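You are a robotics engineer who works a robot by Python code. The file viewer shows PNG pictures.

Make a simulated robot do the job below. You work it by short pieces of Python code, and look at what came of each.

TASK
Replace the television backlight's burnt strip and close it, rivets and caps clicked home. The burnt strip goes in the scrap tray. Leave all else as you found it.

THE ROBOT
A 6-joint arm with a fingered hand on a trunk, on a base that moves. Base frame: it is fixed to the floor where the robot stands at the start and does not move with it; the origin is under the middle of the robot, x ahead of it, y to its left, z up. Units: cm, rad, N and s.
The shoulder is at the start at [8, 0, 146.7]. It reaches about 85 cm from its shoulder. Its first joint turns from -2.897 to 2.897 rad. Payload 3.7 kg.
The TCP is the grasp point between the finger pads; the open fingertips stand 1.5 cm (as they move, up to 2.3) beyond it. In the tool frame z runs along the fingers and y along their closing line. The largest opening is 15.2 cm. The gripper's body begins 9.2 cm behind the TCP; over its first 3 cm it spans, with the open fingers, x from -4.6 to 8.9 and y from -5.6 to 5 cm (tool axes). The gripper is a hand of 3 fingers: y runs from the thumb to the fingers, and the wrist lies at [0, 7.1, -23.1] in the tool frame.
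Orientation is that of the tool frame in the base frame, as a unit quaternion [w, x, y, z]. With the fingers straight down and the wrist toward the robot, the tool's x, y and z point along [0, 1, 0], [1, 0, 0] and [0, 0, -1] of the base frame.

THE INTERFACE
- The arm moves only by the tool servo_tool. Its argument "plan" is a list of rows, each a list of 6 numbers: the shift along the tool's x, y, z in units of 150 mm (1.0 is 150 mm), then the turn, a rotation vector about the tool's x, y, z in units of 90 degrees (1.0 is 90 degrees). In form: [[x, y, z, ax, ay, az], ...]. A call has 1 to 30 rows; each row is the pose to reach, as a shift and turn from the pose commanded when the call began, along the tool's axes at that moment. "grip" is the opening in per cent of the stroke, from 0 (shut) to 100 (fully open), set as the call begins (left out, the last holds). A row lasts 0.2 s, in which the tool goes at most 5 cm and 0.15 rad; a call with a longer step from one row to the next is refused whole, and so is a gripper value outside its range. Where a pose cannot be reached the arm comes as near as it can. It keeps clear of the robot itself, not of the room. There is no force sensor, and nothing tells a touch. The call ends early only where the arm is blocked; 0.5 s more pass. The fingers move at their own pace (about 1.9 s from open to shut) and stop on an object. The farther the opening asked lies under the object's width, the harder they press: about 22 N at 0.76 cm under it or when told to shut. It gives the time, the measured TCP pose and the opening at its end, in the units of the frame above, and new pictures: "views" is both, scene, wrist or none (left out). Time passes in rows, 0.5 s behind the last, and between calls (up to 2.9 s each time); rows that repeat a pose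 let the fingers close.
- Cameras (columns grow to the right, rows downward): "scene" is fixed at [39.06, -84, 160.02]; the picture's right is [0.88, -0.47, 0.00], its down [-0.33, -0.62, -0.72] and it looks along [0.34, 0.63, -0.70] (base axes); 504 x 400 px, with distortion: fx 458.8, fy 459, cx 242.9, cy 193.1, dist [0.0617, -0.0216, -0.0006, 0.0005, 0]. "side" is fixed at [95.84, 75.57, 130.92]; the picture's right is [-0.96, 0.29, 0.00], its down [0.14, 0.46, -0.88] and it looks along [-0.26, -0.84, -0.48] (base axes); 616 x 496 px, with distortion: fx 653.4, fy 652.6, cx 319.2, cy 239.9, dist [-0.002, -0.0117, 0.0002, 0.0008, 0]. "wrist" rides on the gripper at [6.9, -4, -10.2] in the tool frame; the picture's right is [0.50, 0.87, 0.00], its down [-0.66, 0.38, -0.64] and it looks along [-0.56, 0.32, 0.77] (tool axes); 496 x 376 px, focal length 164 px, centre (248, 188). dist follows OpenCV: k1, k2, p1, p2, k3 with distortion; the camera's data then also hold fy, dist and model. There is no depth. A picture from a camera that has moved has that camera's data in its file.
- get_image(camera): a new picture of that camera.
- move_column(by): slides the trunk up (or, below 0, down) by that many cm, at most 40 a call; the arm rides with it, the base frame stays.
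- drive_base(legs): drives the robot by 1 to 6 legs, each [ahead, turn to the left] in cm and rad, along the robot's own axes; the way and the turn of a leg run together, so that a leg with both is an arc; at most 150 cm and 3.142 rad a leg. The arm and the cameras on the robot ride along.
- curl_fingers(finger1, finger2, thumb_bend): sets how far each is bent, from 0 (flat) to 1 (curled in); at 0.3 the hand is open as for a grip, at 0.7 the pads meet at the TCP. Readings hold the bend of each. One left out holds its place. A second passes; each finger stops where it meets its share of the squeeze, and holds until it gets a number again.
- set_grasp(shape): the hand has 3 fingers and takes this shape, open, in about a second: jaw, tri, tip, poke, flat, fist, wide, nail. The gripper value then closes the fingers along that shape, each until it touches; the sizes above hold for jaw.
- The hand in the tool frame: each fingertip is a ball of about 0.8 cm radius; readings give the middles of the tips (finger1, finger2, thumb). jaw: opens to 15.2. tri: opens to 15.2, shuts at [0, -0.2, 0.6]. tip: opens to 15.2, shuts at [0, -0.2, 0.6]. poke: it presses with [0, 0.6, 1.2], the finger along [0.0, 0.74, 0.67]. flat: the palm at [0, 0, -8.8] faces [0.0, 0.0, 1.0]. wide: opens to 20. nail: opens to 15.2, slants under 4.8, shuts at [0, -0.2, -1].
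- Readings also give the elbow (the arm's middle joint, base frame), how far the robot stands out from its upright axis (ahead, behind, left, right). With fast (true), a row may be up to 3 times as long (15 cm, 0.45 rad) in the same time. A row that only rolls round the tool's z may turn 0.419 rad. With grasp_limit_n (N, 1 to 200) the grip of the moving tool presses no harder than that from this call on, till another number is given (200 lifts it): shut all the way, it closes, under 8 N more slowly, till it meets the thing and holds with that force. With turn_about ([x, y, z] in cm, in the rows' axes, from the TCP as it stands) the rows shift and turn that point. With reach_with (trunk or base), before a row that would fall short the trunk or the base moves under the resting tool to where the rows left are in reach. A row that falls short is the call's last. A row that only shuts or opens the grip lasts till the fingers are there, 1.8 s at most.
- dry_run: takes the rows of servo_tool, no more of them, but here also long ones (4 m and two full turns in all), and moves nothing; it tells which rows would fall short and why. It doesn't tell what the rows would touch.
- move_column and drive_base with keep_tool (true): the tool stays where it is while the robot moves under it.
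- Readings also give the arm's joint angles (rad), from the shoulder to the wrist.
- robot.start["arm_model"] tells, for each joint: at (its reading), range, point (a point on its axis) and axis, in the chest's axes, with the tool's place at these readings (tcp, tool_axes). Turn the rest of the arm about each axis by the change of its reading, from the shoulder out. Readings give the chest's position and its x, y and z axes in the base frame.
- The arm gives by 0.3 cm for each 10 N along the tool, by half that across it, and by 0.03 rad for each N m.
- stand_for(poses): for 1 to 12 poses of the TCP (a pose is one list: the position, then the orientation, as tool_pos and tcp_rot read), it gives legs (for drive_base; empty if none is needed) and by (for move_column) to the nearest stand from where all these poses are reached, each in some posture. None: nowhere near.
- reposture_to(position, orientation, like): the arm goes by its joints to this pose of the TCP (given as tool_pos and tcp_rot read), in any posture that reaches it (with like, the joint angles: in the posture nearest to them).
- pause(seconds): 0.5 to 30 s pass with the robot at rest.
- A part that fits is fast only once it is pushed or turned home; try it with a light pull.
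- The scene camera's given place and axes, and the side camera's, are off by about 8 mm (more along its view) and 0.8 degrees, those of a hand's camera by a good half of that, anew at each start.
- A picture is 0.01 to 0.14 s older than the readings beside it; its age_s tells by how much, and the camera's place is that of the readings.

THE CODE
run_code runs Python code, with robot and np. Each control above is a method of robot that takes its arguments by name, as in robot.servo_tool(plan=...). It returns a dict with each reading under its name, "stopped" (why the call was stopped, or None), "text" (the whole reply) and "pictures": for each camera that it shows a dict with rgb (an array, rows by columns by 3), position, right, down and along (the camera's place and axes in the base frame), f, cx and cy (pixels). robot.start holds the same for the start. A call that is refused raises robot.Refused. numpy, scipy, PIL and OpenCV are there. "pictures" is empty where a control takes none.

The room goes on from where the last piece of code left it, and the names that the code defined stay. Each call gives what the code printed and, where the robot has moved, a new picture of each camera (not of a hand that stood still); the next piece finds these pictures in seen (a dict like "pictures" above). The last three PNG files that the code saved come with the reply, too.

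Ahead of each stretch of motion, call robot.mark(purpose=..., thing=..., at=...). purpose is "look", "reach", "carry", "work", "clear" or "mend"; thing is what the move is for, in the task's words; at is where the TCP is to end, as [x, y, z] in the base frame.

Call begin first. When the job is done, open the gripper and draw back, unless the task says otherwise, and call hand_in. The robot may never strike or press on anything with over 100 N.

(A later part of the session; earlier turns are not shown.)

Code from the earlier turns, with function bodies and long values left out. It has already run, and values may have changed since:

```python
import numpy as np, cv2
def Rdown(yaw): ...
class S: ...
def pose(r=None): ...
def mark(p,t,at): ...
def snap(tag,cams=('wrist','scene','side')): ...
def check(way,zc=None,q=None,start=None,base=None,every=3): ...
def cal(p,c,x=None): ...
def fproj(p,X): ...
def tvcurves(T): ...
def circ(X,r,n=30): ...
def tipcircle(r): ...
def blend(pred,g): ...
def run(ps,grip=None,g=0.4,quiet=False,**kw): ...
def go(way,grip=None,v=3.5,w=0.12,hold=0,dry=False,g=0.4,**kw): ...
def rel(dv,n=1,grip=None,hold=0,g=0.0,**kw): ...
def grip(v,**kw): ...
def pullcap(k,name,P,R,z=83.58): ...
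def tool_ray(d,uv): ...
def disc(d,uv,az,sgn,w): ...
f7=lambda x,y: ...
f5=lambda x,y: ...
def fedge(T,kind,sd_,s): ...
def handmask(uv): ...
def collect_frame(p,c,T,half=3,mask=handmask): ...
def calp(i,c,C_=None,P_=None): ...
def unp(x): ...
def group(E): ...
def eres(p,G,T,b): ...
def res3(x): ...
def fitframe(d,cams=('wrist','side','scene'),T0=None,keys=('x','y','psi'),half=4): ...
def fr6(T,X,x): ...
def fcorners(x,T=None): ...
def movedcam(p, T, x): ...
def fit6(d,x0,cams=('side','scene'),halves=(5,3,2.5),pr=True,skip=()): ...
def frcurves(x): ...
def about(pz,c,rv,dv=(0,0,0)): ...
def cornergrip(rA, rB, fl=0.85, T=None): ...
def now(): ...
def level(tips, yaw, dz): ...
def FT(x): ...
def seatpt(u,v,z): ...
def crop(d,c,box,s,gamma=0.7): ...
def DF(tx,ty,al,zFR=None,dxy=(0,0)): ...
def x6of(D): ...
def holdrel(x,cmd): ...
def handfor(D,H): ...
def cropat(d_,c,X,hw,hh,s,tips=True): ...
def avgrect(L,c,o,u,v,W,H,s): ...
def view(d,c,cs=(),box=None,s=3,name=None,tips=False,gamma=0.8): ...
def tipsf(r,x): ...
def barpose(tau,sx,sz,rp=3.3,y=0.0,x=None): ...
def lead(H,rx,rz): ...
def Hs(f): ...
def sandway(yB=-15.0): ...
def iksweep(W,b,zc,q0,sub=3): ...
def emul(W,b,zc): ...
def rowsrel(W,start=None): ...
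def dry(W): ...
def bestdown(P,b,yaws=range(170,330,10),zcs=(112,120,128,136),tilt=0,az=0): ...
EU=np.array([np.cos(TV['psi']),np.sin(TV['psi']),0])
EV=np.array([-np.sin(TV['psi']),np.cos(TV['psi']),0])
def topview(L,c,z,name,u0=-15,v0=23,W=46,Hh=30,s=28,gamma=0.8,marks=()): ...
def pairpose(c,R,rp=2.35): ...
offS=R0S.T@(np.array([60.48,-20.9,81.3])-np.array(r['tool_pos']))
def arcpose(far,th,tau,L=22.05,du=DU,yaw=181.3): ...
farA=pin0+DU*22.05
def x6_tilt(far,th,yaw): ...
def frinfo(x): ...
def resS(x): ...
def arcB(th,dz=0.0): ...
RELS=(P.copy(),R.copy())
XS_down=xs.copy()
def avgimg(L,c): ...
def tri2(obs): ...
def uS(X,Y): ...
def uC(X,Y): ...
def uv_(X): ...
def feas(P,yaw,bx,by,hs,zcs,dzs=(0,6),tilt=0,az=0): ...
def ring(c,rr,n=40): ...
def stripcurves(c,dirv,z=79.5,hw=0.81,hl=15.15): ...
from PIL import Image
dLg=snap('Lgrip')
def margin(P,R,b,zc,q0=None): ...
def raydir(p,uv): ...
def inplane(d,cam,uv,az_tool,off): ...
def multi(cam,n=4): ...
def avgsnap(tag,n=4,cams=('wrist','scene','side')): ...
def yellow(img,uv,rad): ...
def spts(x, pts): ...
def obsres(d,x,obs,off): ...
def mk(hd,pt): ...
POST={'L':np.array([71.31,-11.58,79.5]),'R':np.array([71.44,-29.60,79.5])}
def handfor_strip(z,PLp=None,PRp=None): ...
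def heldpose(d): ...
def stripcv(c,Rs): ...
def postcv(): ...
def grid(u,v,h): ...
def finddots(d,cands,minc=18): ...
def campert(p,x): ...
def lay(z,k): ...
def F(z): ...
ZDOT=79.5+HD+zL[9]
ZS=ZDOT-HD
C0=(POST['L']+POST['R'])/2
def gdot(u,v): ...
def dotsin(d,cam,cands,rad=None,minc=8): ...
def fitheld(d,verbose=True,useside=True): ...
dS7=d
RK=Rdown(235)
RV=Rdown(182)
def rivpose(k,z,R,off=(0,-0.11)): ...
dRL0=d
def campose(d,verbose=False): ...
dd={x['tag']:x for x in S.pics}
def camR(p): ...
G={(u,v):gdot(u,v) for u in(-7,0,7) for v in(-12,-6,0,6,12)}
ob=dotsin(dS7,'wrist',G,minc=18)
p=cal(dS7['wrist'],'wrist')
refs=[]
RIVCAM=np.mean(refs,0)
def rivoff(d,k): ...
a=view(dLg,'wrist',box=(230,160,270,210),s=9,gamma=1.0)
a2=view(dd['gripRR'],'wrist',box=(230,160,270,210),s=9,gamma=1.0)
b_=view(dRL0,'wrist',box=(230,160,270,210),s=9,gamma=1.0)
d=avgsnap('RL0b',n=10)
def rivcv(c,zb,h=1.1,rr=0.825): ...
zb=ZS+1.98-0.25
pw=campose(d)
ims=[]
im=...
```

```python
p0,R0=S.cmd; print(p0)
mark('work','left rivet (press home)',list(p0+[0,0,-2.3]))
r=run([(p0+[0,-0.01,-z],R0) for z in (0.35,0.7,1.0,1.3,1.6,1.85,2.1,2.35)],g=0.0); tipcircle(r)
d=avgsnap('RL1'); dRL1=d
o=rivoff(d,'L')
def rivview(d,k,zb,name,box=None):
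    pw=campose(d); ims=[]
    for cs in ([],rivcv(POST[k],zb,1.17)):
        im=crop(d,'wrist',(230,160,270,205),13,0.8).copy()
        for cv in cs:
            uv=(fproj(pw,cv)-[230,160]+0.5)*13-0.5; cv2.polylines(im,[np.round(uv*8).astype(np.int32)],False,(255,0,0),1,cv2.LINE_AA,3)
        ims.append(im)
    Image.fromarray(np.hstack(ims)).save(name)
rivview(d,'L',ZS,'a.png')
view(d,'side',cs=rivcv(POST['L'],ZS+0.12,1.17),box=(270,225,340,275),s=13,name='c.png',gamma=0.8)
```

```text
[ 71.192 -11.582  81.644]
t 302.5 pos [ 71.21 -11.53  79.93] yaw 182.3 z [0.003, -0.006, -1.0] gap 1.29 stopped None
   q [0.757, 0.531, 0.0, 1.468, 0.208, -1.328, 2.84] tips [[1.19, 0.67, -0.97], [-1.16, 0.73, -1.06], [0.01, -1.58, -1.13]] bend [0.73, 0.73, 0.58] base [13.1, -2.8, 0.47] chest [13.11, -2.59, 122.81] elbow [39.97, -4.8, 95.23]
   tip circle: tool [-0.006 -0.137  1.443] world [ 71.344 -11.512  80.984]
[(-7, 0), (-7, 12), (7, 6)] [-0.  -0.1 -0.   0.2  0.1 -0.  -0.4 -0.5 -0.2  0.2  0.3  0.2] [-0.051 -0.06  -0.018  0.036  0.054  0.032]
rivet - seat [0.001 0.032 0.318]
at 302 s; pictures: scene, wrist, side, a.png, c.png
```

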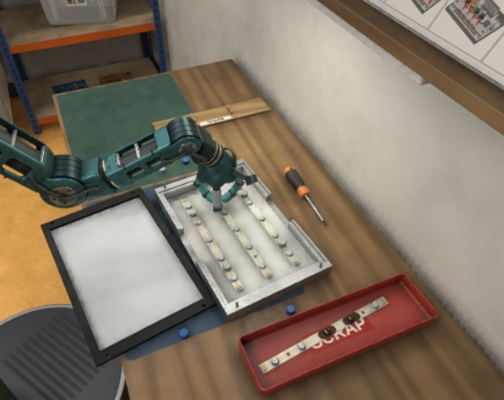

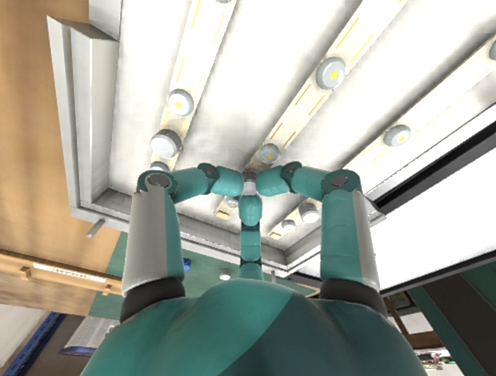

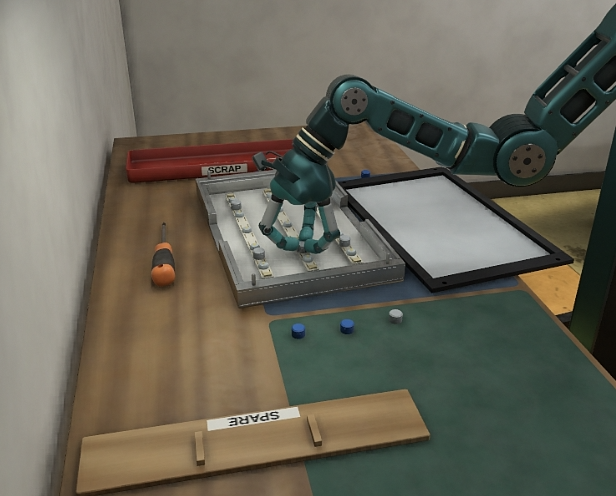

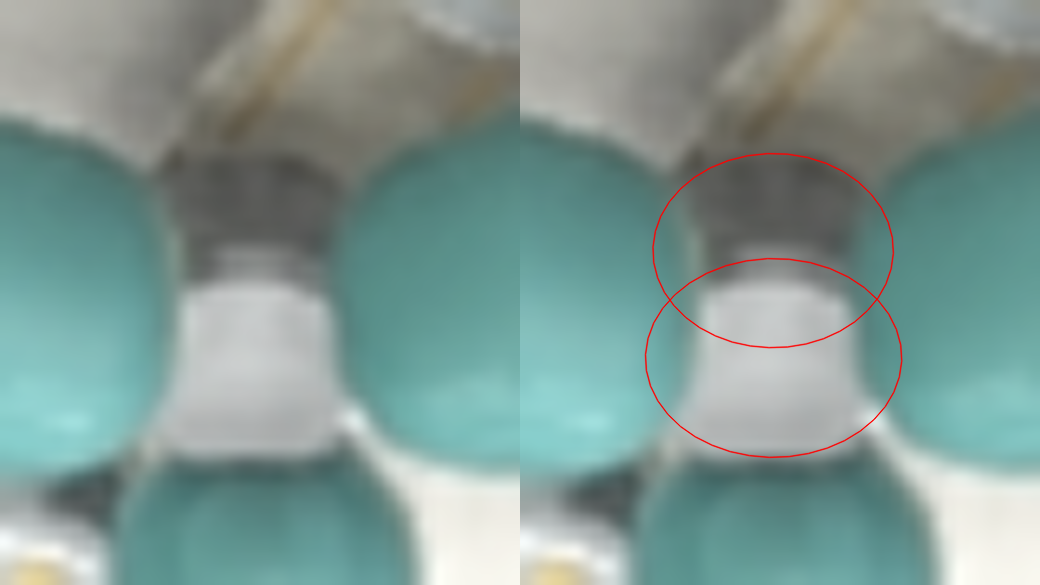

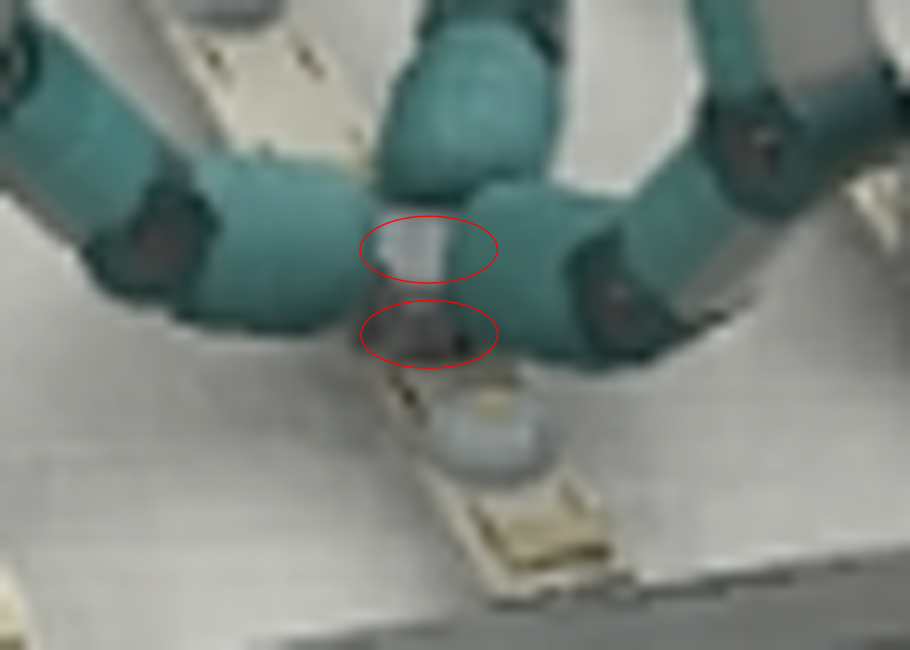

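```python
p0,R0=S.cmd
mark('work','left rivet (light pull check)',[p0[0],p0[1],82])
r=run([(np.r_[p0[:2],z],R0) for z in (79.7,79.9,79.92,80.1,80.35,80.7,81.2,81.9)],g=0.0,grip=0,grasp_limit_n=2); tipcircle(r)
d=avgsnap('RL2'); dRL2=d
rivview(d,'L',ZS,'a.png')
view(d,'side',box=(235,205,365,285),s=8,name='c.png',gamma=0.8)
```

```text
t 304.6 pos [ 71.22 -11.5   81.77] yaw 182.3 z [-0.001, -0.004, -1.0] gap 0.04 stopped None
   q [0.757, 0.552, 0.0, 1.511, 0.204, -1.396, 2.855] tips [[0.78, 0.41, -0.96], [-0.66, 0.37, -0.91], [-0.03, -1.05, -0.92]] bend [0.74, 0.75, 0.62] base [13.11, -2.8, 0.47] chest [13.26, -2.71, 122.82] elbow [40.65, -4.76, 95.93]
   tip circle: tool [ 0.075 -0.154  0.903] world [ 71.378 -11.565  82.7  ]
at 305 s; pictures: scene, wrist, side, a.png, c.png
```

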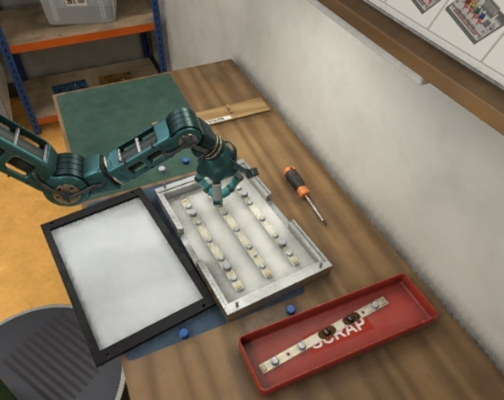

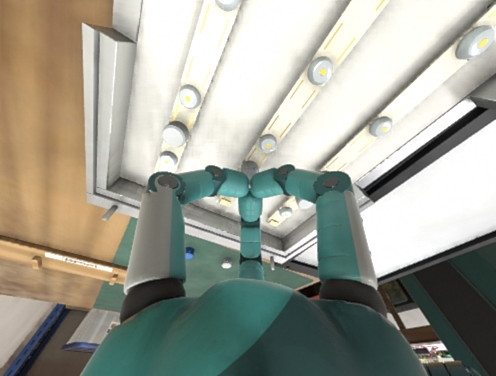

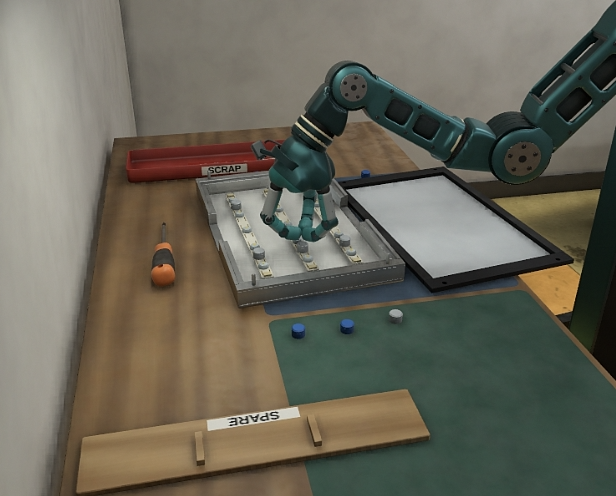

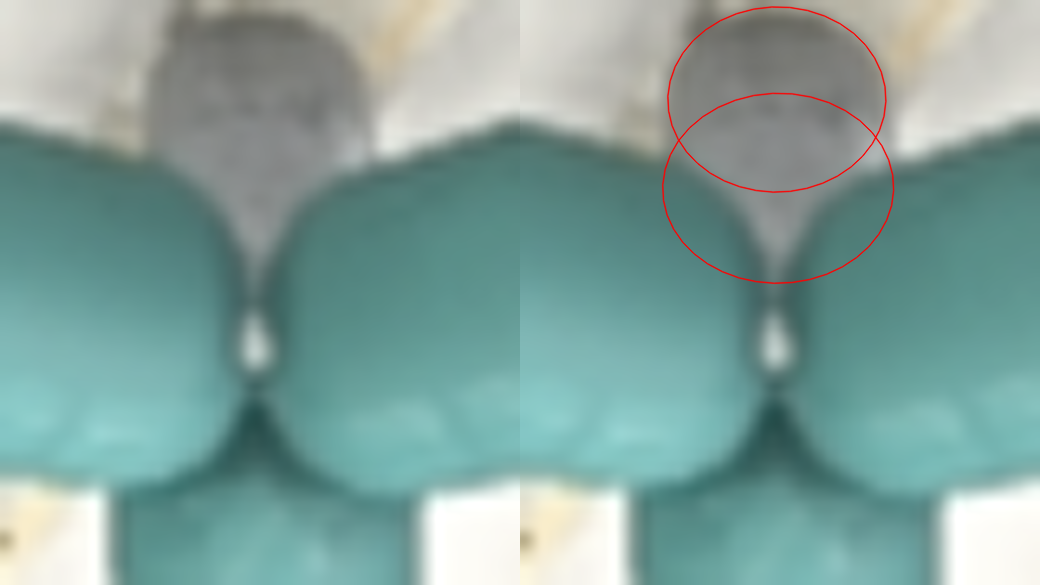

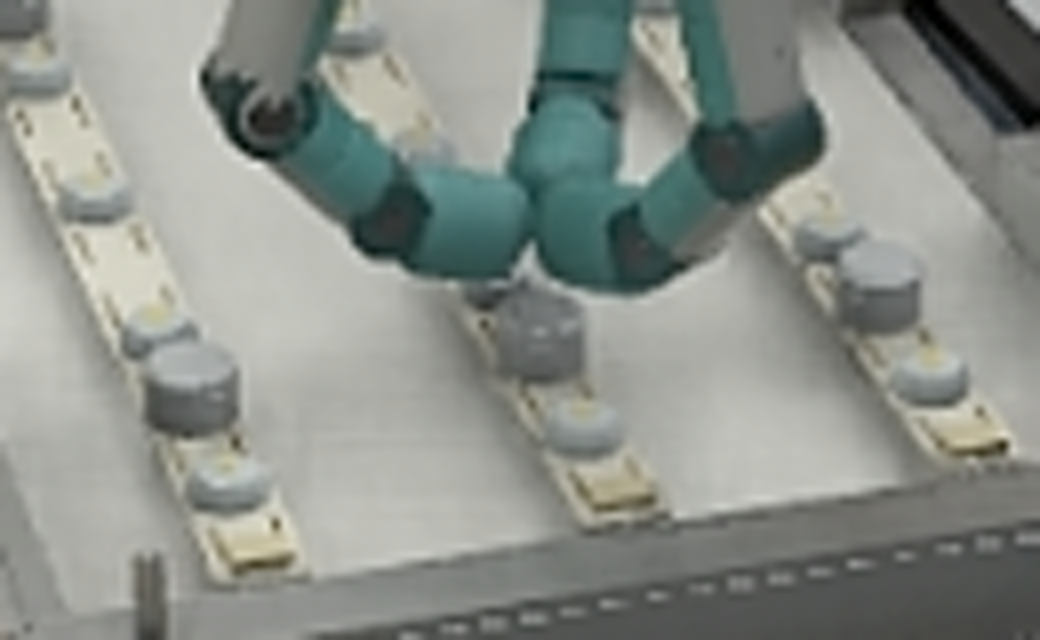

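```python
K1=np.array([64.0,8.17,78.6])+0.13*RK[:,1]
mark('reach','right rivet (parked)',list(K1))
way=[(np.array([70.6,-9.5,85.8]),Rdown(186)),(K1+[0.6,-1.5,7.0],Rdown(229),4.0),(K1+[0,0,2.6],RK,2.5)]
r=go(way,grip=21,w=0.14,grasp_limit_n=15)
d=snap('K1a')
view(d,'wrist',cs=[ring([64.0,8.17,79.3],0.84),ring([64.0,8.17,78.2],0.84)],box=(200,120,300,210),s=9,name='a.png',tips=True)
print(S.cmd[0])
```

```text
t 307.3 pos [63.93  8.09 81.2 ] yaw 235.1 z [-0.003, 0.003, -1.0] gap 2.99 stopped None
   q [0.442, 0.377, 0.0, 1.792, 0.548, -1.684, 2.416] tips [[2.14, 1.25, -1.07], [-2.03, 1.18, -0.9], [-0.04, -2.42, -0.99]] bend [0.67, 0.67, 0.53] base [13.11, -2.8, 0.47] chest [13.29, -2.72, 122.82] elbow [36.41, 1.41, 92.27]
[63.927  8.074 81.2  ]
at 307 s; pictures: scene, wrist, side, a.png
```

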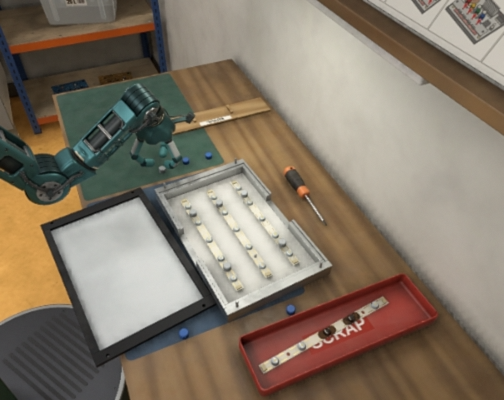

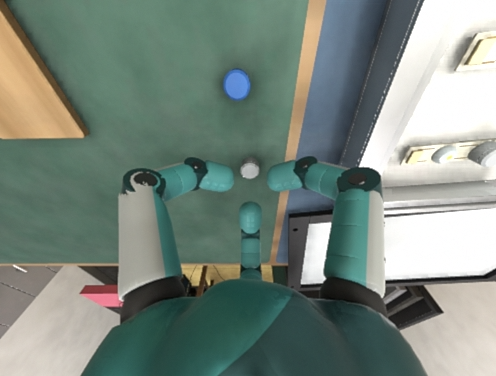

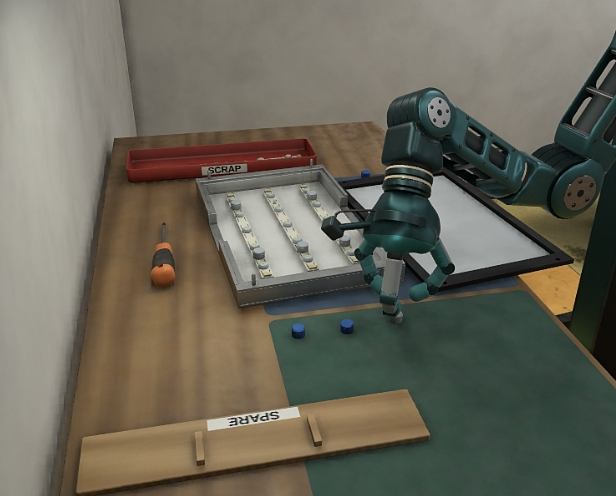

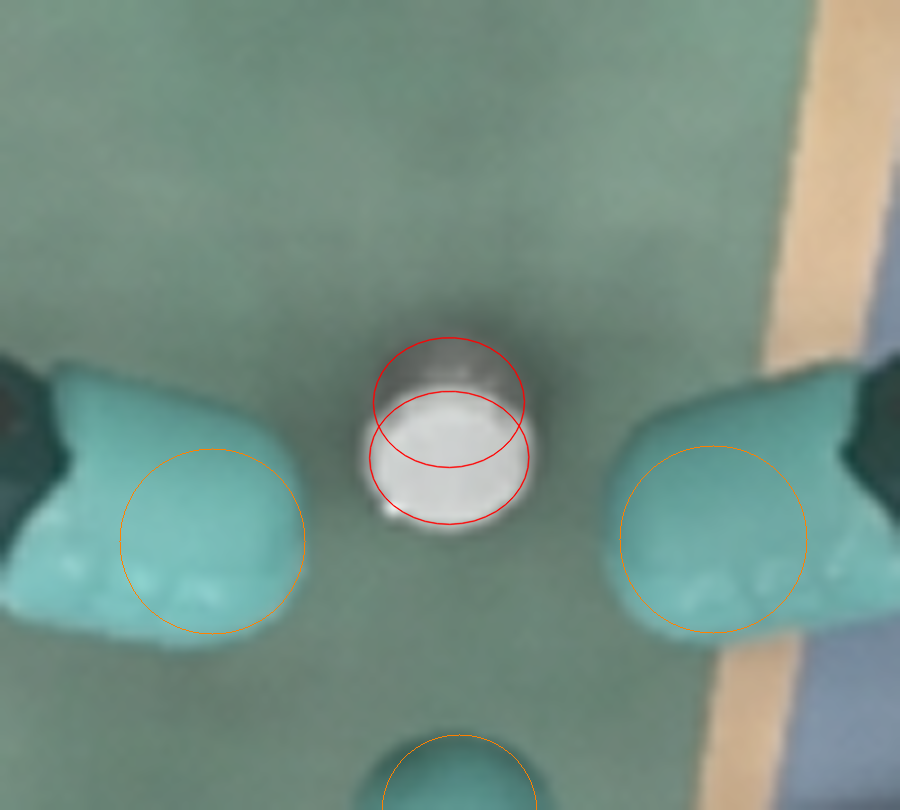

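```python
K1=np.array([63.95,8.08,78.58])
r=go([(K1,RK,1.2)],g=0.0)
r=grip(0,grasp_limit_n=15); tipcircle(r)
mark('carry','right rivet (onto the right post)',list(rivpose('R',79.9,RV)))
way=[(K1+[0,0,2.0],RK,1.5),(K1+[0.4,-1.5,7.0],Rdown(232),3.0),(rivpose('R',85.5,RV)+[-0.4,2,0],Rdown(184),4.0),(rivpose('R',81.6,RV),RV,2.0)]
q=check(way,every=5)
r=go(way,w=0.13); tipcircle(r)
d=avgsnap('RR0',n=6); dRR0=d
o=rivoff(d,'R')
rivview(d,'R',ZS+o[2]-0.27,'a.png')
p=cal(d['side'],'side'); u=fproj(p,POST['R'][None])[0]
view(d,'side',cs=rivcv(POST['R'],ZS+o[2]-0.27+0.12,1.17)+postcv(),box=(u[0]-30,u[1]-35,u[0]+30,u[1]+15),s=15,name='b.png',gamma=0.7)
p=cal(d['scene'],'scene'); u=fproj(p,POST['R'][None])[0]
view(d,'scene',cs=rivcv(POST['R'],ZS+o[2]-0.27,1.17)+postcv(),box=(u[0]-30,u[1]-35,u[0]+30,u[1]+15),s=15,name='c.png',gamma=0.7)
```

```text
t 308.4 pos [63.92  8.16 78.51] yaw 235.0 z [-0.005, 0.004, -1.0] gap 2.99 stopped None
   q [0.442, 0.347, 0.0, 1.733, 0.545, -1.611, 2.37] tips [[2.14, 1.25, -1.07], [-2.03, 1.18, -0.9], [-0.04, -2.42, -0.99]] bend [0.67, 0.67, 0.53] base [13.11, -2.8, 0.47] chest [13.29, -2.72, 122.82] elbow [35.19, 1.54, 92.04]
t 309.9 pos [63.98  8.05 78.78] yaw 235.0 z [-0.003, 0.003, -1.0] gap 1.22 stopped None
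   q [0.442, 0.347, 0.0, 1.737, 0.545, -1.613, 2.372] tips [[1.35, 0.79, -1.05], [-1.23, 0.71, -0.99], [0.03, -1.37, -1.04]] bend [0.72, 0.72, 0.59] base [13.11, -2.8, 0.47] chest [13.26, -2.72, 122.82] elbow [34.98, 1.61, 91.93]
   tip circle: tool [0.081 0.082 1.453] world [64.002  7.933 79.806]
0 [63.972  8.058 79.257] 235 [ 0.437  0.358  1.743  0.543 -1.627  2.381] err 0.00 elbow [35.63   1.408 92.093]
5 [65.914 -1.539 85.561] 221 [ 0.644  0.475  1.812  0.531 -1.767  2.506] err 0.00 elbow [38.831 -2.332 94.076]
10 [ 69.525 -20.289  85.517] 194 [ 0.967  0.666  1.444  0.452 -1.559  2.52 ] err 0.00 elbow [ 41.341 -10.462  98.148]
15 [ 71.33  -29.584  81.6  ] 182 [ 1.081  0.817  0.986  0.421 -1.242  2.474] err 0.00 elbow [ 42.739 -14.754 102.028]
t 313.6 pos [ 71.47 -29.77  81.52] yaw 181.9 z [0.0, -0.0, -1.0] gap 1.16 stopped None
   q [1.087, 0.822, 0.0, 0.976, 0.422, -1.237, 2.471] tips [[1.35, 0.66, -1.04], [-1.23, 0.71, -0.99], [0.03, -1.37, -1.04]] bend [0.72, 0.73, 0.59] base [13.1, -2.8, 0.47] chest [13.29, -2.72, 122.82] elbow [42.69, -15.01, 102.47]
   tip circle: tool [0.048 0.062 1.433] world [ 71.409 -29.82   82.543]
[(-7, -6), (-7, 12), (7, -12), (7, -6)] [-1.7  1.1 21.6 -1.2  1.  -0.7 -1.2  0.9 -0.5  1.6  1.  -5.3 -0.5 -0.2] [-0.054  0.189  0.123 -1.065 -0.102 -0.032]
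rivet - seat [ 0.121 -0.04   2.003]
at 314 s; pictures: scene, wrist, side, a.png, b.png, c.png
```

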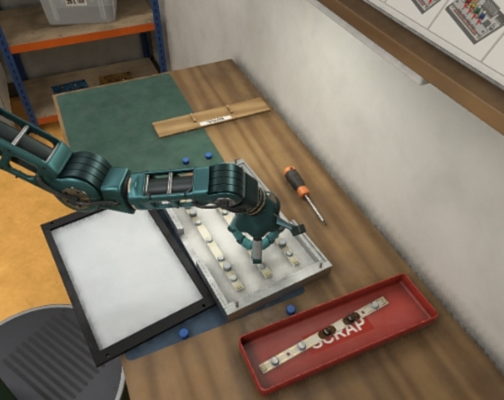

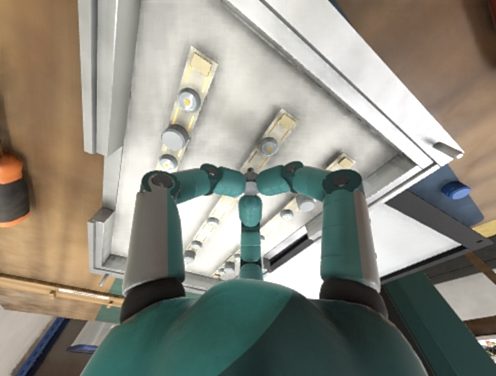

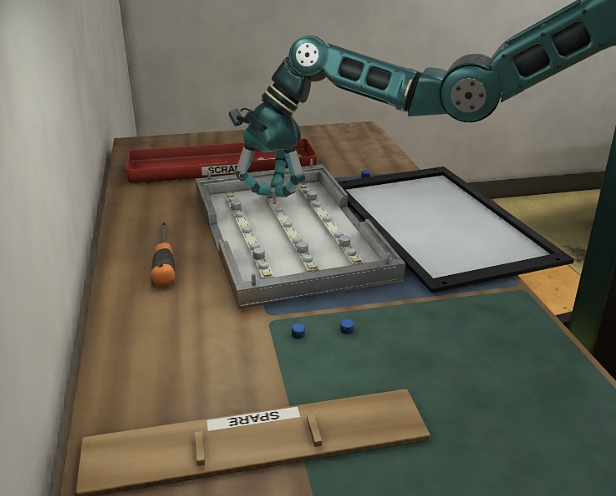

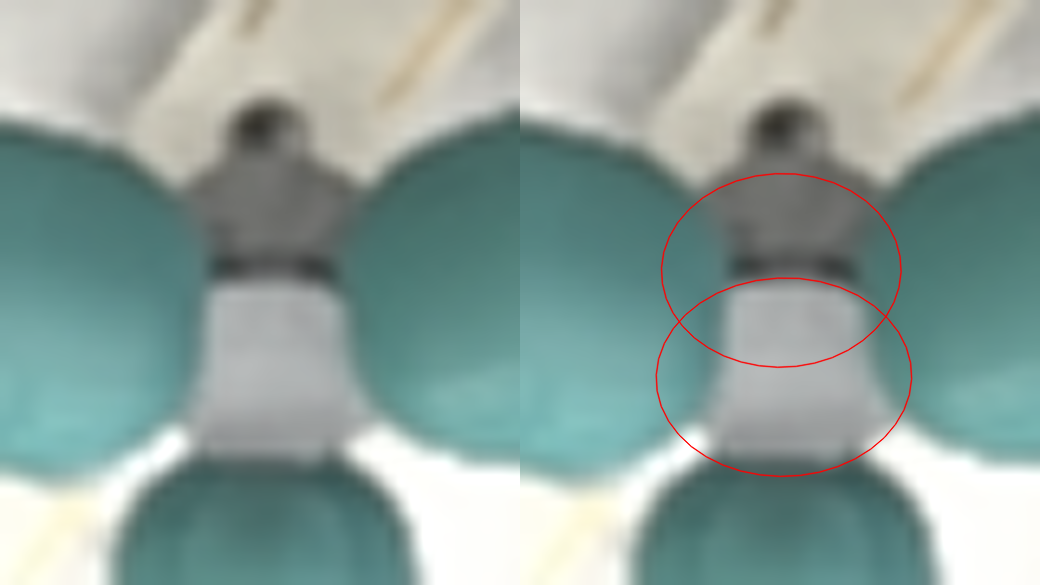

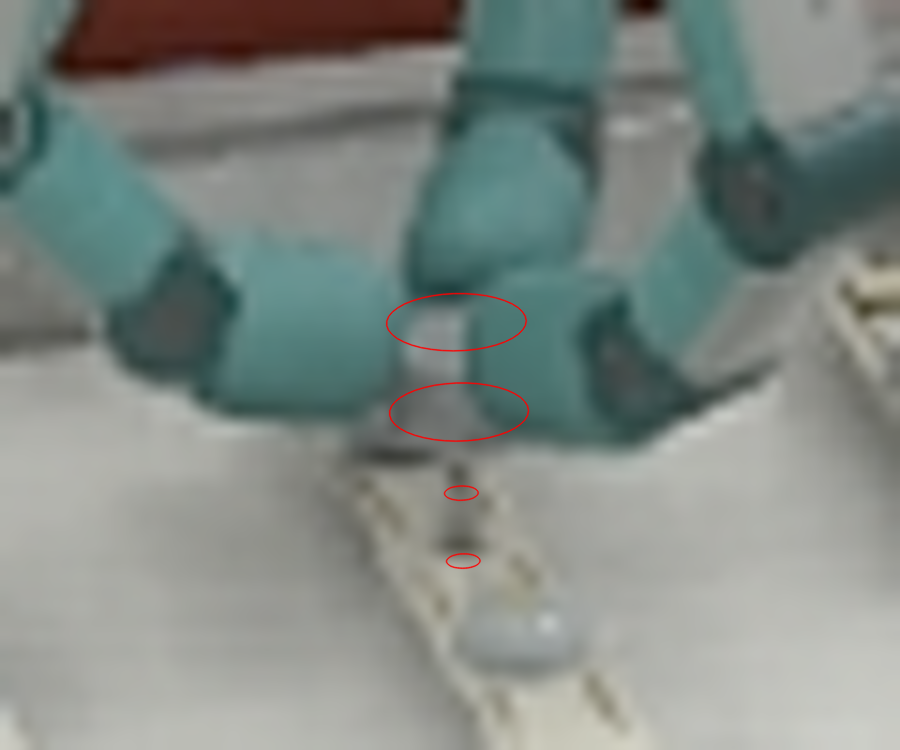

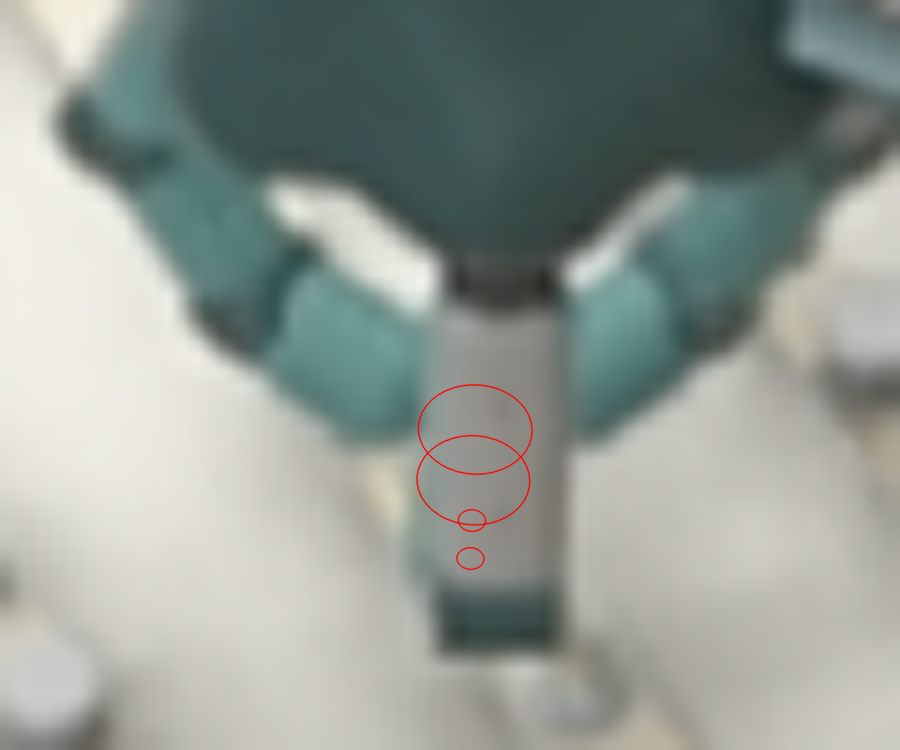

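```python
p0,R0=S.cmd; print(p0)
mark('work','right rivet (press home)',list(p0+[0,0,-2.25]))
r=run([(p0+[-0.02,0.02,-z],R0) for z in (0.35,0.7,1.0,1.3,1.55,1.8,2.05,2.28)],g=0.0); tipcircle(r)
d=avgsnap('RR1'); dRR1=d
rivview(d,'R',ZS,'a.png')
p=cal(d['side'],'side'); u=fproj(p,POST['R'][None])[0]
view(d,'side',cs=rivcv(POST['R'],ZS+0.12,1.17),box=(u[0]-30,u[1]-35,u[0]+30,u[1]+15),s=15,name='b.png',gamma=0.7)
```

```text
[ 71.386 -29.658  81.568]
t 315.5 pos [ 71.41 -29.45  80.03] yaw 181.9 z [0.009, -0.003, -1.0] gap 1.25 stopped None
   q [1.086, 0.812, 0.0, 0.932, 0.433, -1.18, 2.445] tips [[1.35, 0.66, -1.04], [-1.23, 0.71, -0.99], [0.03, -1.37, -1.04]] bend [0.72, 0.73, 0.59] base [13.11, -2.8, 0.47] chest [13.23, -2.64, 122.87] elbow [42.6, -14.89, 101.77]
   tip circle: tool [0.048 0.062 1.433] world [ 71.34  -29.497  81.053]
at 315 s; pictures: scene, wrist, side, a.png, b.png
```

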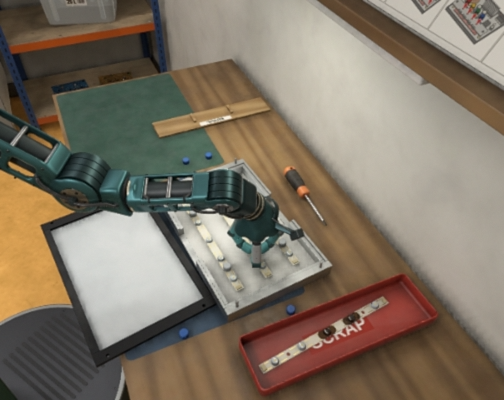

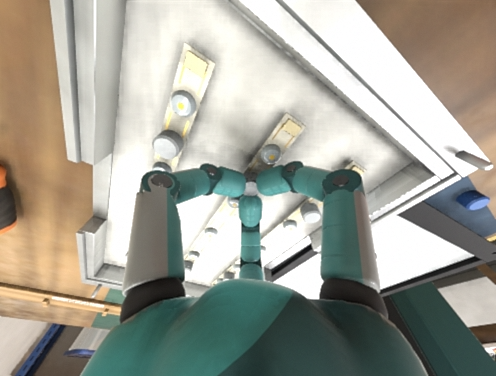

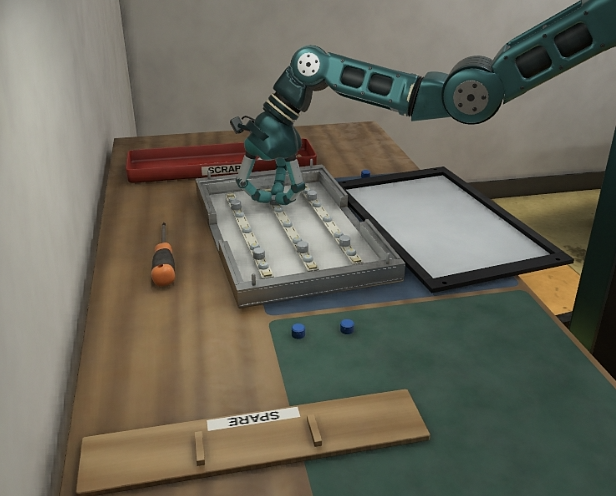

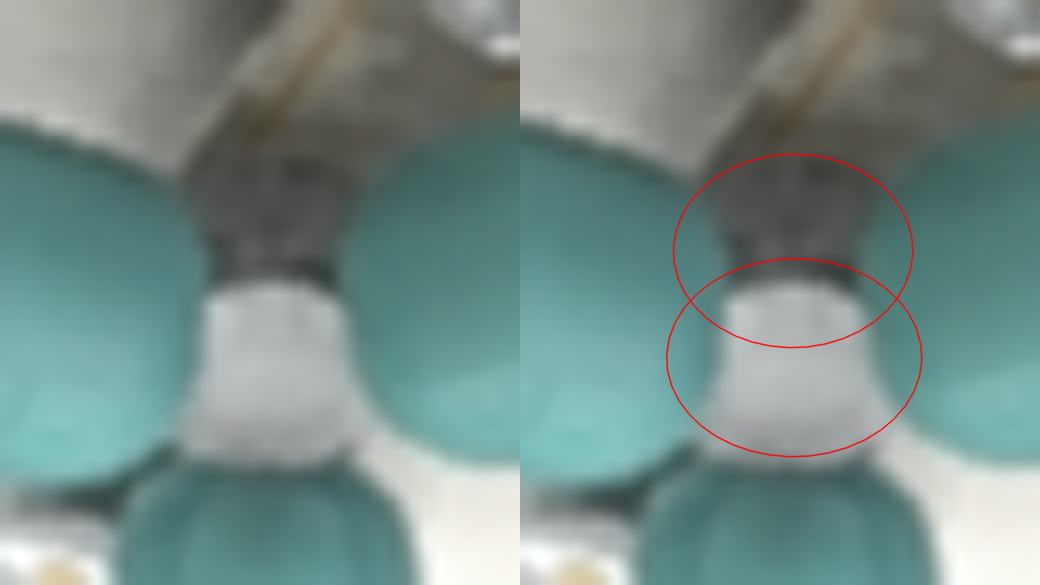

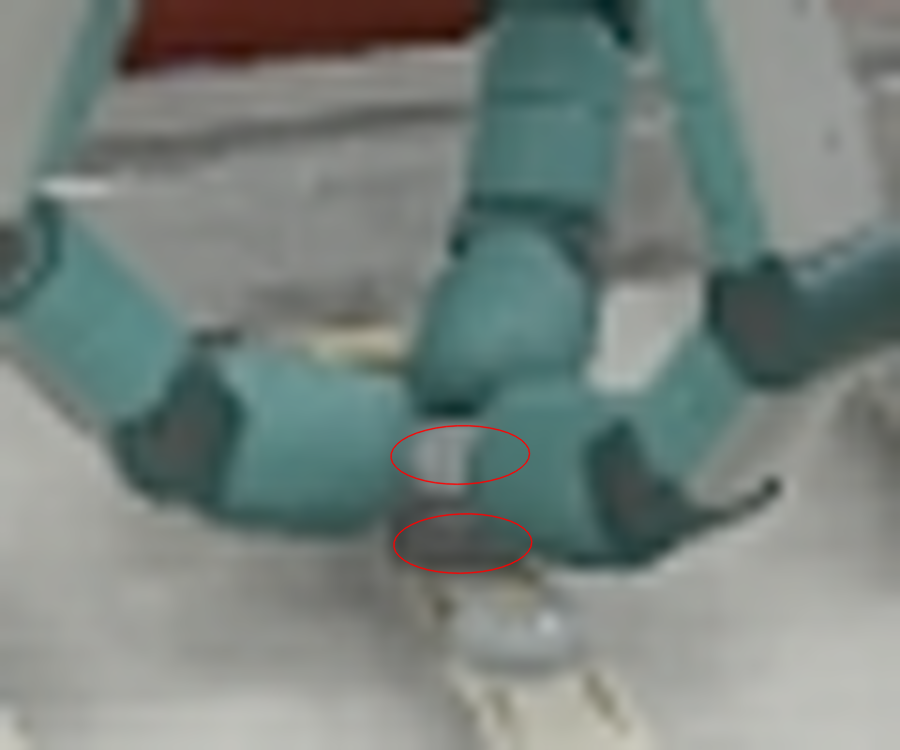

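```python
p0,R0=S.cmd
mark('work','right rivet (light pull check)',[p0[0],p0[1],84.5])
r=run([(np.r_[p0[:2],z],R0) for z in (79.75,79.98,80.0,80.2,80.45,80.8,81.3,82.2,83.4,84.5)],g=0.0,grip=0,grasp_limit_n=2); tipcircle(r)
d=avgsnap('RR2'); dRR2=d
view(d,'wrist',box=(150,60,360,230),s=5,name='a.png',gamma=1.2)
view(d,'side',box=(215,170,375,285),s=7,name='c.png',gamma=0.9)
```

```text
t 318.0 pos [ 71.3  -29.55  84.52] yaw 181.9 z [-0.001, 0.001, -1.0] gap 0.0 stopped None
   q [1.086, 0.831, 0.0, 1.073, 0.408, -1.333, 2.519] tips [[0.81, 0.43, -0.76], [-0.88, 0.39, -0.77], [-0.11, -0.7, -0.86]] bend [0.74, 0.74, 0.87] base [13.11, -2.8, 0.47] chest [13.38, -2.74, 122.92] elbow [43.17, -14.92, 102.63]
   tip circle: tool [-0.029  0.174  0.878] world [ 71.126 -29.528  85.317]
at 318 s; pictures: scene, wrist, side, a.png, c.png
```

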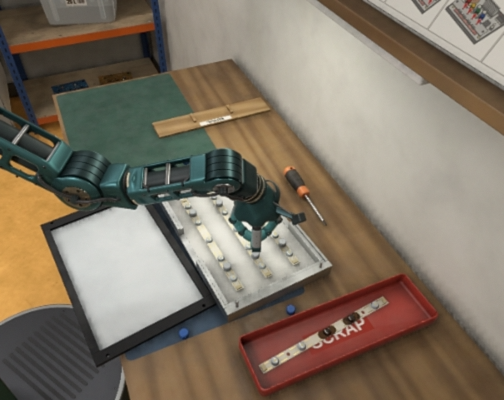

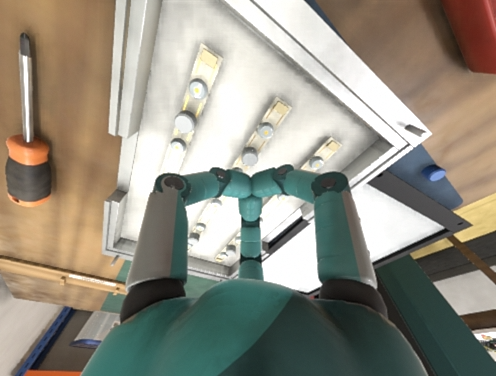

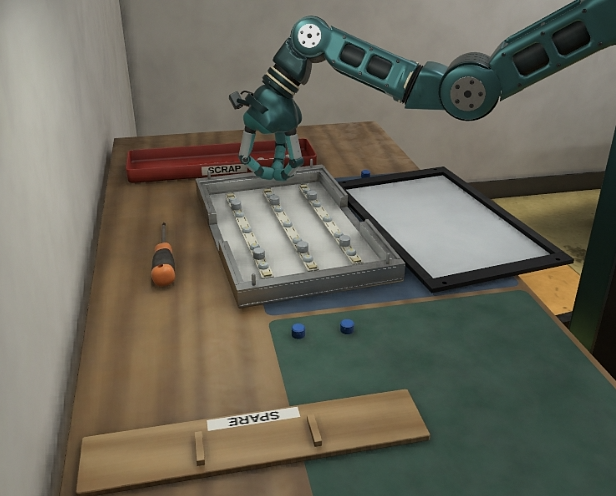

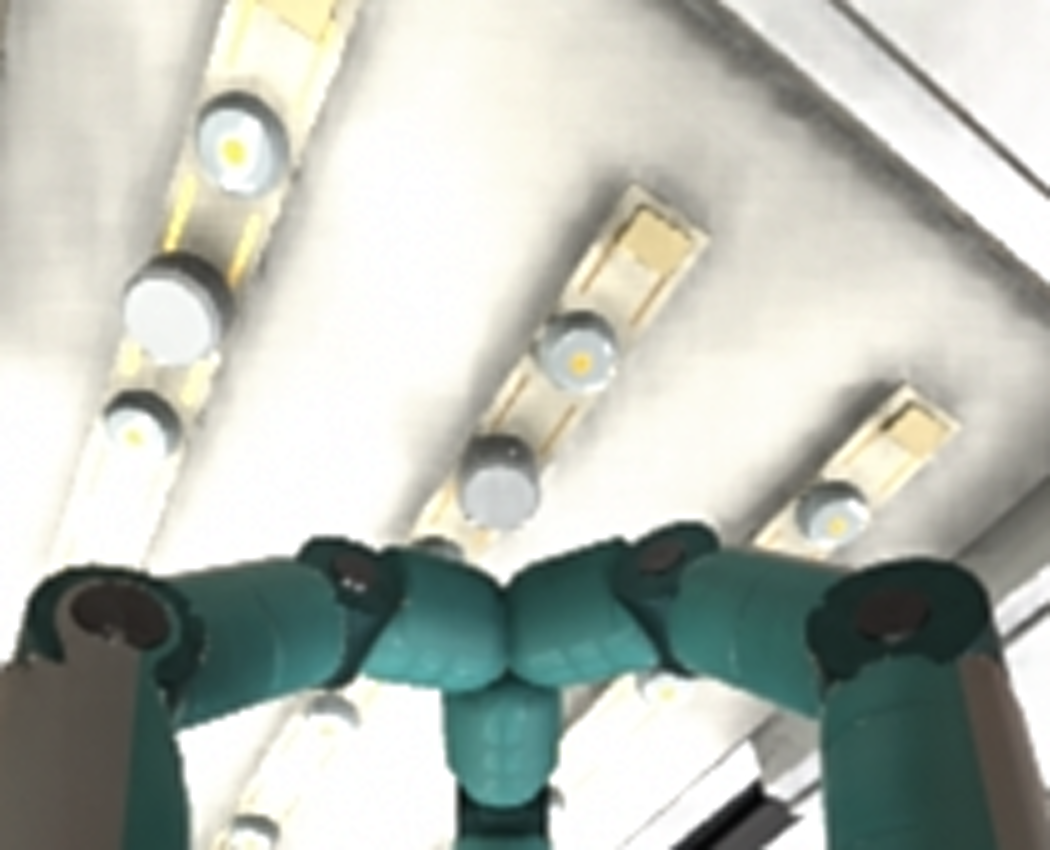

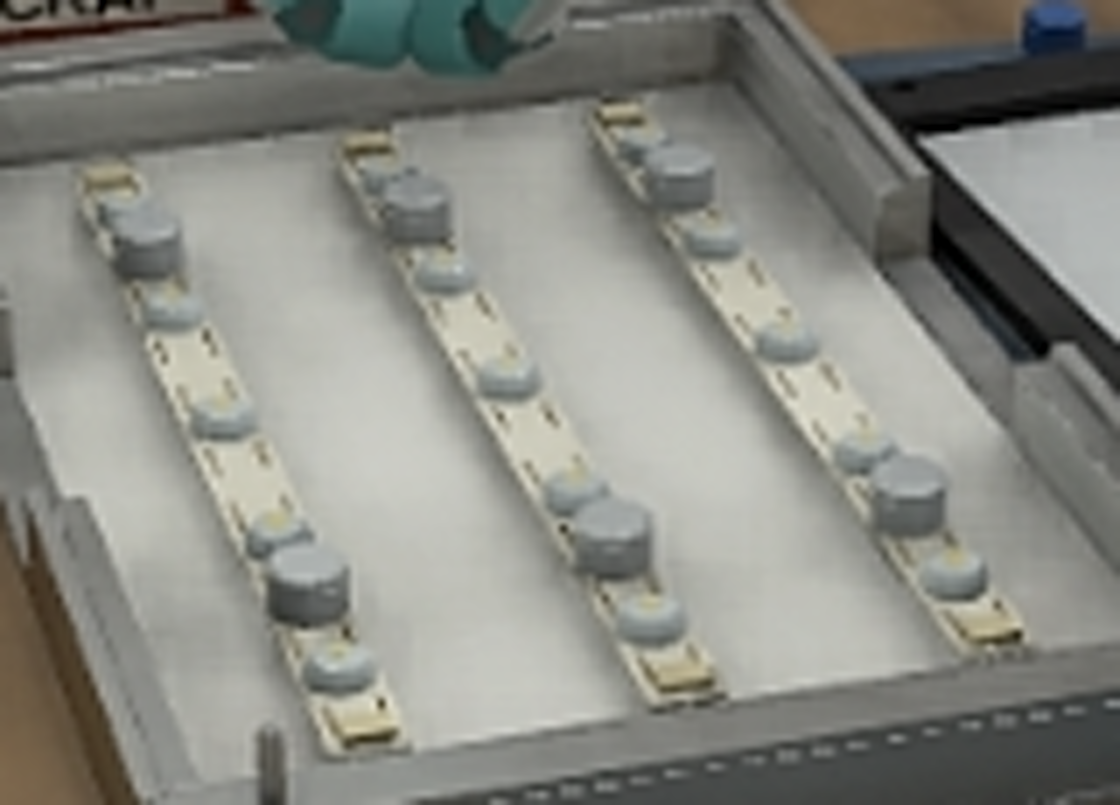

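```python
print('offS',offS,'farA',farA,'RELS',RELS,'XS_down',XS_down)
for l in S.log:
    if 'time_s' in l and 150<l['time_s']<208:
        P,R=pose(l); print(l['time_s'],l['tool_pos'],'z',np.round(R[:,2],2),'bend',l['bend'],'tips',l['fingertips'],l['robot x, y, heading'],l['chest position'][2])
```

```text
offS [-0.02   0.675  0.39 ] farA [ 82.676 -20.485  81.15 ] RELS (array([ 35.011, -15.783,  79.289]), array([[ 0.023, -0.503,  0.864],
       [-1.   , -0.011,  0.02 ],
       [ 0.   , -0.864, -0.503]])) XS_down [-26.202   3.799  -2.825   0.001   0.001   0.051]
150.2 [59.86, -20.74, 82.93] z [ 0.3   0.01 -0.95] bend [0.55, 0.55, 0.6] tips [[3.18, 1.81, 0.55], [-3.16, 1.9, 0.55], [-0.04, -2.9, 0.76]] [12.46, -9.22, 0.482] 126.8
152.6 [59.19, -20.64, 82.42] z [ 0.83  0.   -0.56] bend [0.55, 0.55, 0.55] tips [[3.18, 1.81, 0.55], [-3.16, 1.9, 0.55], [0.01, -3.75, 0.57]] [12.46, -9.22, 0.482] 126.8
153.5 [59.23, -20.59, 82.48] z [ 0.87  0.01 -0.5 ] bend [0.55, 0.55, 0.55] tips [[3.21, 1.91, 0.63], [-3.16, 1.9, 0.55], [0.01, -3.75, 0.57]] [12.46, -9.22, 0.482] 126.8
154.8 [59.37, -20.71, 82.52] z [ 0.87  0.01 -0.49] bend [0.54, 0.54, 0.72] tips [[3.32, 1.84, 0.67], [-3.37, 1.92, 0.66], [0.01, 0.03, 0.25]] [12.46, -9.22, 0.482] 126.84
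155.3 [59.38, -20.71, 82.57] z [ 0.87  0.01 -0.49] bend [0.54, 0.54, 0.79] tips [[3.41, 1.98, 0.65], [-3.39, 2.02, 0.69], [-0.03, -0.1, 0.25]] [12.46, -9.22, 0.482] 126.84
156.3 [59.31, -20.64, 83.21] z [ 0.86  0.02 -0.5 ] bend [0.54, 0.53, 0.75] tips [[3.29, 1.93, 0.66], [-3.39, 2.02, 0.69], [0.03, -0.17, 0.24]] [12.46, -9.22, 0.482] 126.83
157.6 [59.37, -20.77, 84.33] z [ 0.86  0.04 -0.5 ] bend [0.55, 0.53, 0.75] tips [[3.19, 1.8, 0.63], [-3.55, 2.09, 0.72], [0.05, 0.04, 0.13]] [12.46, -9.22, 0.482] 126.69
158.9 [59.52, -20.87, 85.76] z [ 0.84  0.07 -0.53] bend [0.54, 0.52, 0.75] tips [[3.19, 1.8, 0.63], [-3.55, 2.09, 0.72], [0.01, 0.1, 0.17]] [12.46, -9.22, 0.482] 126.69
160.2 [58.94, -21.48, 86.01] z [ 0.83  0.09 -0.55] bend [0.54, 0.52, 0.75] tips [[3.19, 1.8, 0.63], [-3.72, 2.08, 0.86], [0.06, -0.1, 0.04]] [12.46, -9.22, 0.482] 126.69
161.3 [58.77, -21.36, 84.88] z [ 0.87  0.04 -0.49] bend [0.54, 0.52, 0.77] tips [[3.34, 1.85, 0.66], [-3.61, 2.11, 0.72], [0.06, -0.1, 0.04]] [12.46, -9.22, 0.482] 126.69
163.0 [58.79, -21.27, 84.19] z [ 0.89  0.03 -0.45] bend [0.54, 0.53, 0.76] tips [[3.34, 1.85, 0.66], [-3.5, 2.01, 0.72], [-0.01, -0.02, 0.11]] [12.46, -9.22, 0.482] 126.84
163.8 [58.11, -21.33, 84.2] z [ 0.89  0.03 -0.46] bend [0.54, 0.53, 0.75] tips [[3.33, 1.87, 0.75], [-3.5, 2.01, 0.72], [0.01, 0.0, 0.12]] [12.46, -9.22, 0.482] 126.84
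165.1 [58.0, -21.31, 84.1] z [ 0.89  0.03 -0.46] bend [0.56, 0.55, 0.51] tips [[3.13, 1.77, 0.6], [-3.06, 1.86, 0.56], [0.06, -4.65, 0.71]] [12.46, -9.22, 0.482] 126.88
166.0 [54.31, -21.22, 83.84] z [ 0.89  0.03 -0.46] bend [0.56, 0.56, 0.5] tips [[2.95, 1.74, 0.63], [-3.06, 1.86, 0.56], [0.04, -4.62, 0.51]] [12.46, -9.22, 0.482] 126.88
167.3 [54.43, -21.38, 90.13] z [ 0.89  0.03 -0.46] bend [0.56, 0.56, 0.5] tips [[2.95, 1.74, 0.63], [-3.06, 1.86, 0.56], [0.04, -4.62, 0.51]] [12.46, -9.22, 0.482] 133.16
174.3 [31.24, -28.41, 90.11] z [ 0.77 -0.45 -0.46] bend [0.56, 0.56, 0.5] tips [[3.0, 1.7, 0.6], [-3.06, 1.86, 0.56], [0.04, -4.62, 0.51]] [1.67, 3.96, -0.081] 133.06
175.2 [31.26, -28.44, 90.1] z [ 0.77 -0.45 -0.46] bend [0.62, 0.62, 0.46] tips [[2.04, 1.25, 0.66], [-2.14, 1.21, 0.64], [0.01, -5.34, 0.61]] [1.67, 3.96, -0.081] 133.06
177.7 [56.72, -21.25, 81.88] z [ 0.87  0.02 -0.5 ] bend [0.62, 0.62, 0.46] tips [[2.04, 1.25, 0.66], [-2.14, 1.21, 0.64], [0.01, -5.34, 0.61]] [1.67, 3.96, -0.081] 133.06
179.1 [60.53, -20.77, 81.81] z [ 0.86  0.02 -0.5 ] bend [0.62, 0.62, 0.46] tips [[2.1, 1.23, 0.56], [-2.14, 1.21, 0.64], [0.01, -5.34, 0.61]] [1.67, 3.96, -0.081] 133.03
180.5 [60.56, -20.97, 82.03] z [ 0.87  0.02 -0.5 ] bend [0.61, 0.6, 0.71] tips [[2.3, 1.28, 0.51], [-2.26, 1.25, 0.84], [-0.06, 0.11, -0.27]] [1.67, 3.96, -0.081] 133.04
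181.5 [60.48, -20.92, 82.08] z [ 0.87  0.02 -0.49] bend [0.6, 0.59, 0.75] tips [[2.38, 1.4, 0.73], [-2.43, 1.4, 0.84], [-0.01, 0.15, 0.05]] [1.67, 3.96, -0.081] 133.1
183.8 [63.76, -20.95, 92.67] z [ 0.67  0.02 -0.74] bend [0.6, 0.59, 0.77] tips [[2.26, 1.26, 0.76], [-2.28, 1.44, 0.79], [-0.01, 0.15, 0.05]] [1.67, 3.96, -0.081] 133.14
186.2 [76.28, -20.59, 102.61] z [ 0.28  0.01 -0.96] bend [0.6, 0.6, 0.72] tips [[2.29, 1.19, 0.64], [-2.26, 1.33, 0.67], [0.06, 0.02, 0.21]] [1.67, 3.96, -0.081] 133.03
188.3 [76.71, -20.5, 106.65] z [ 0.29  0.01 -0.96] bend [0.6, 0.6, 0.73] tips [[2.29, 1.19, 0.64], [-2.26, 1.33, 0.67], [-0.01, -0.04, 0.3]] [1.67, 3.96, -0.081] 133.02
192.1 [50.76, -15.36, 100.14] z [ 0.29  0.01 -0.96] bend [0.6, 0.6, 0.73] tips [[2.29, 1.19, 0.64], [-2.26, 1.33, 0.67], [0.06, -0.14, 0.3]] [1.67, 3.96, -0.081] 133.02
196.2 [35.33, -15.92, 80.13] z [ 0.85  0.02 -0.53] bend [0.6, 0.6, 0.77] tips [[2.22, 1.32, 0.79], [-2.26, 1.33, 0.67], [0.01, -0.05, 0.21]] [1.67, 3.96, -0.081] 133.11
197.1 [35.0, -15.84, 79.35] z [ 0.86  0.02 -0.5 ] bend [0.6, 0.6, 0.77] tips [[2.22, 1.32, 0.79], [-2.26, 1.33, 0.67], [0.01, -0.05, 0.21]] [1.67, 3.96, -0.081] 133.11
198.4 [35.01, -15.86, 79.32] z [ 0.86  0.02 -0.51] bend [0.6, 0.6, 0.5] tips [[2.26, 1.39, 0.68], [-2.26, 1.33, 0.67], [0.03, -5.29, 0.82]] [1.67, 3.96, -0.081] 133.11
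199.7 [30.2, -15.86, 78.16] z [ 0.87  0.02 -0.5 ] bend [0.62, 0.62, 0.47] tips [[1.97, 1.07, 0.61], [-2.11, 1.22, 0.68], [0.0, -5.32, 0.68]] [1.67, 3.96, -0.081] 133.11
203.0 [56.95, 3.01, 96.9] z [ 0.1  -0.   -0.99] bend [0.62, 0.62, 0.47] tips [[1.97, 1.07, 0.61], [-2.11, 1.22, 0.68], [0.01, -5.22, 0.61]] [1.67, 3.95, -0.081] 133.11
204.7 [57.08, 2.98, 87.01] z [ 0.11 -0.01 -0.99] bend [0.62, 0.62, 0.47] tips [[1.97, 1.07, 0.61], [-2.11, 1.22, 0.68], [0.01, -5.22, 0.61]] [1.67, 3.95, -0.081] 123.04
207.8 [61.84, -29.11, 86.86] z [ 0.09 -0.05 -0.99] bend [0.62, 0.62, 0.47] tips [[1.97, 1.07, 0.61], [-2.11, 1.22, 0.68], [0.01, -5.22, 0.61]] [13.51, -2.93, -0.552] 123.03
at 318 s; pictures: none, as the robot has not moved
```

```python
dd={x['tag']:x for x in S.pics}
tg=['preS','gripS','S30','S72','Shang','Sstand','Slow','Sdown']
def sheet(tags,cam,box=None,s=1,cols=4):
    ims=[]
    for t in tags:
        im=view(dd[t],cam,box=box,s=s).copy(); cv2.putText(im,t,(5,15),0,0.5,(255,0,0),1); ims.append(im)
    while len(ims)%cols: ims.append(np.zeros_like(ims[0]))
    return np.vstack([np.hstack(ims[i:i+cols]) for i in range(0,len(ims),cols)])
Image.fromarray(sheet(tg,'side',box=(170,0,616,340),s=1)).save('a.png')
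Image.fromarray(sheet(tg,'scene',box=(0,60,380,400),s=1)).save('b.png')
Image.fromarray(sheet(tg,'wrist',s=1)).save('c.png')
```

```text
at 318 s; pictures: a.png, b.png, c.png
```

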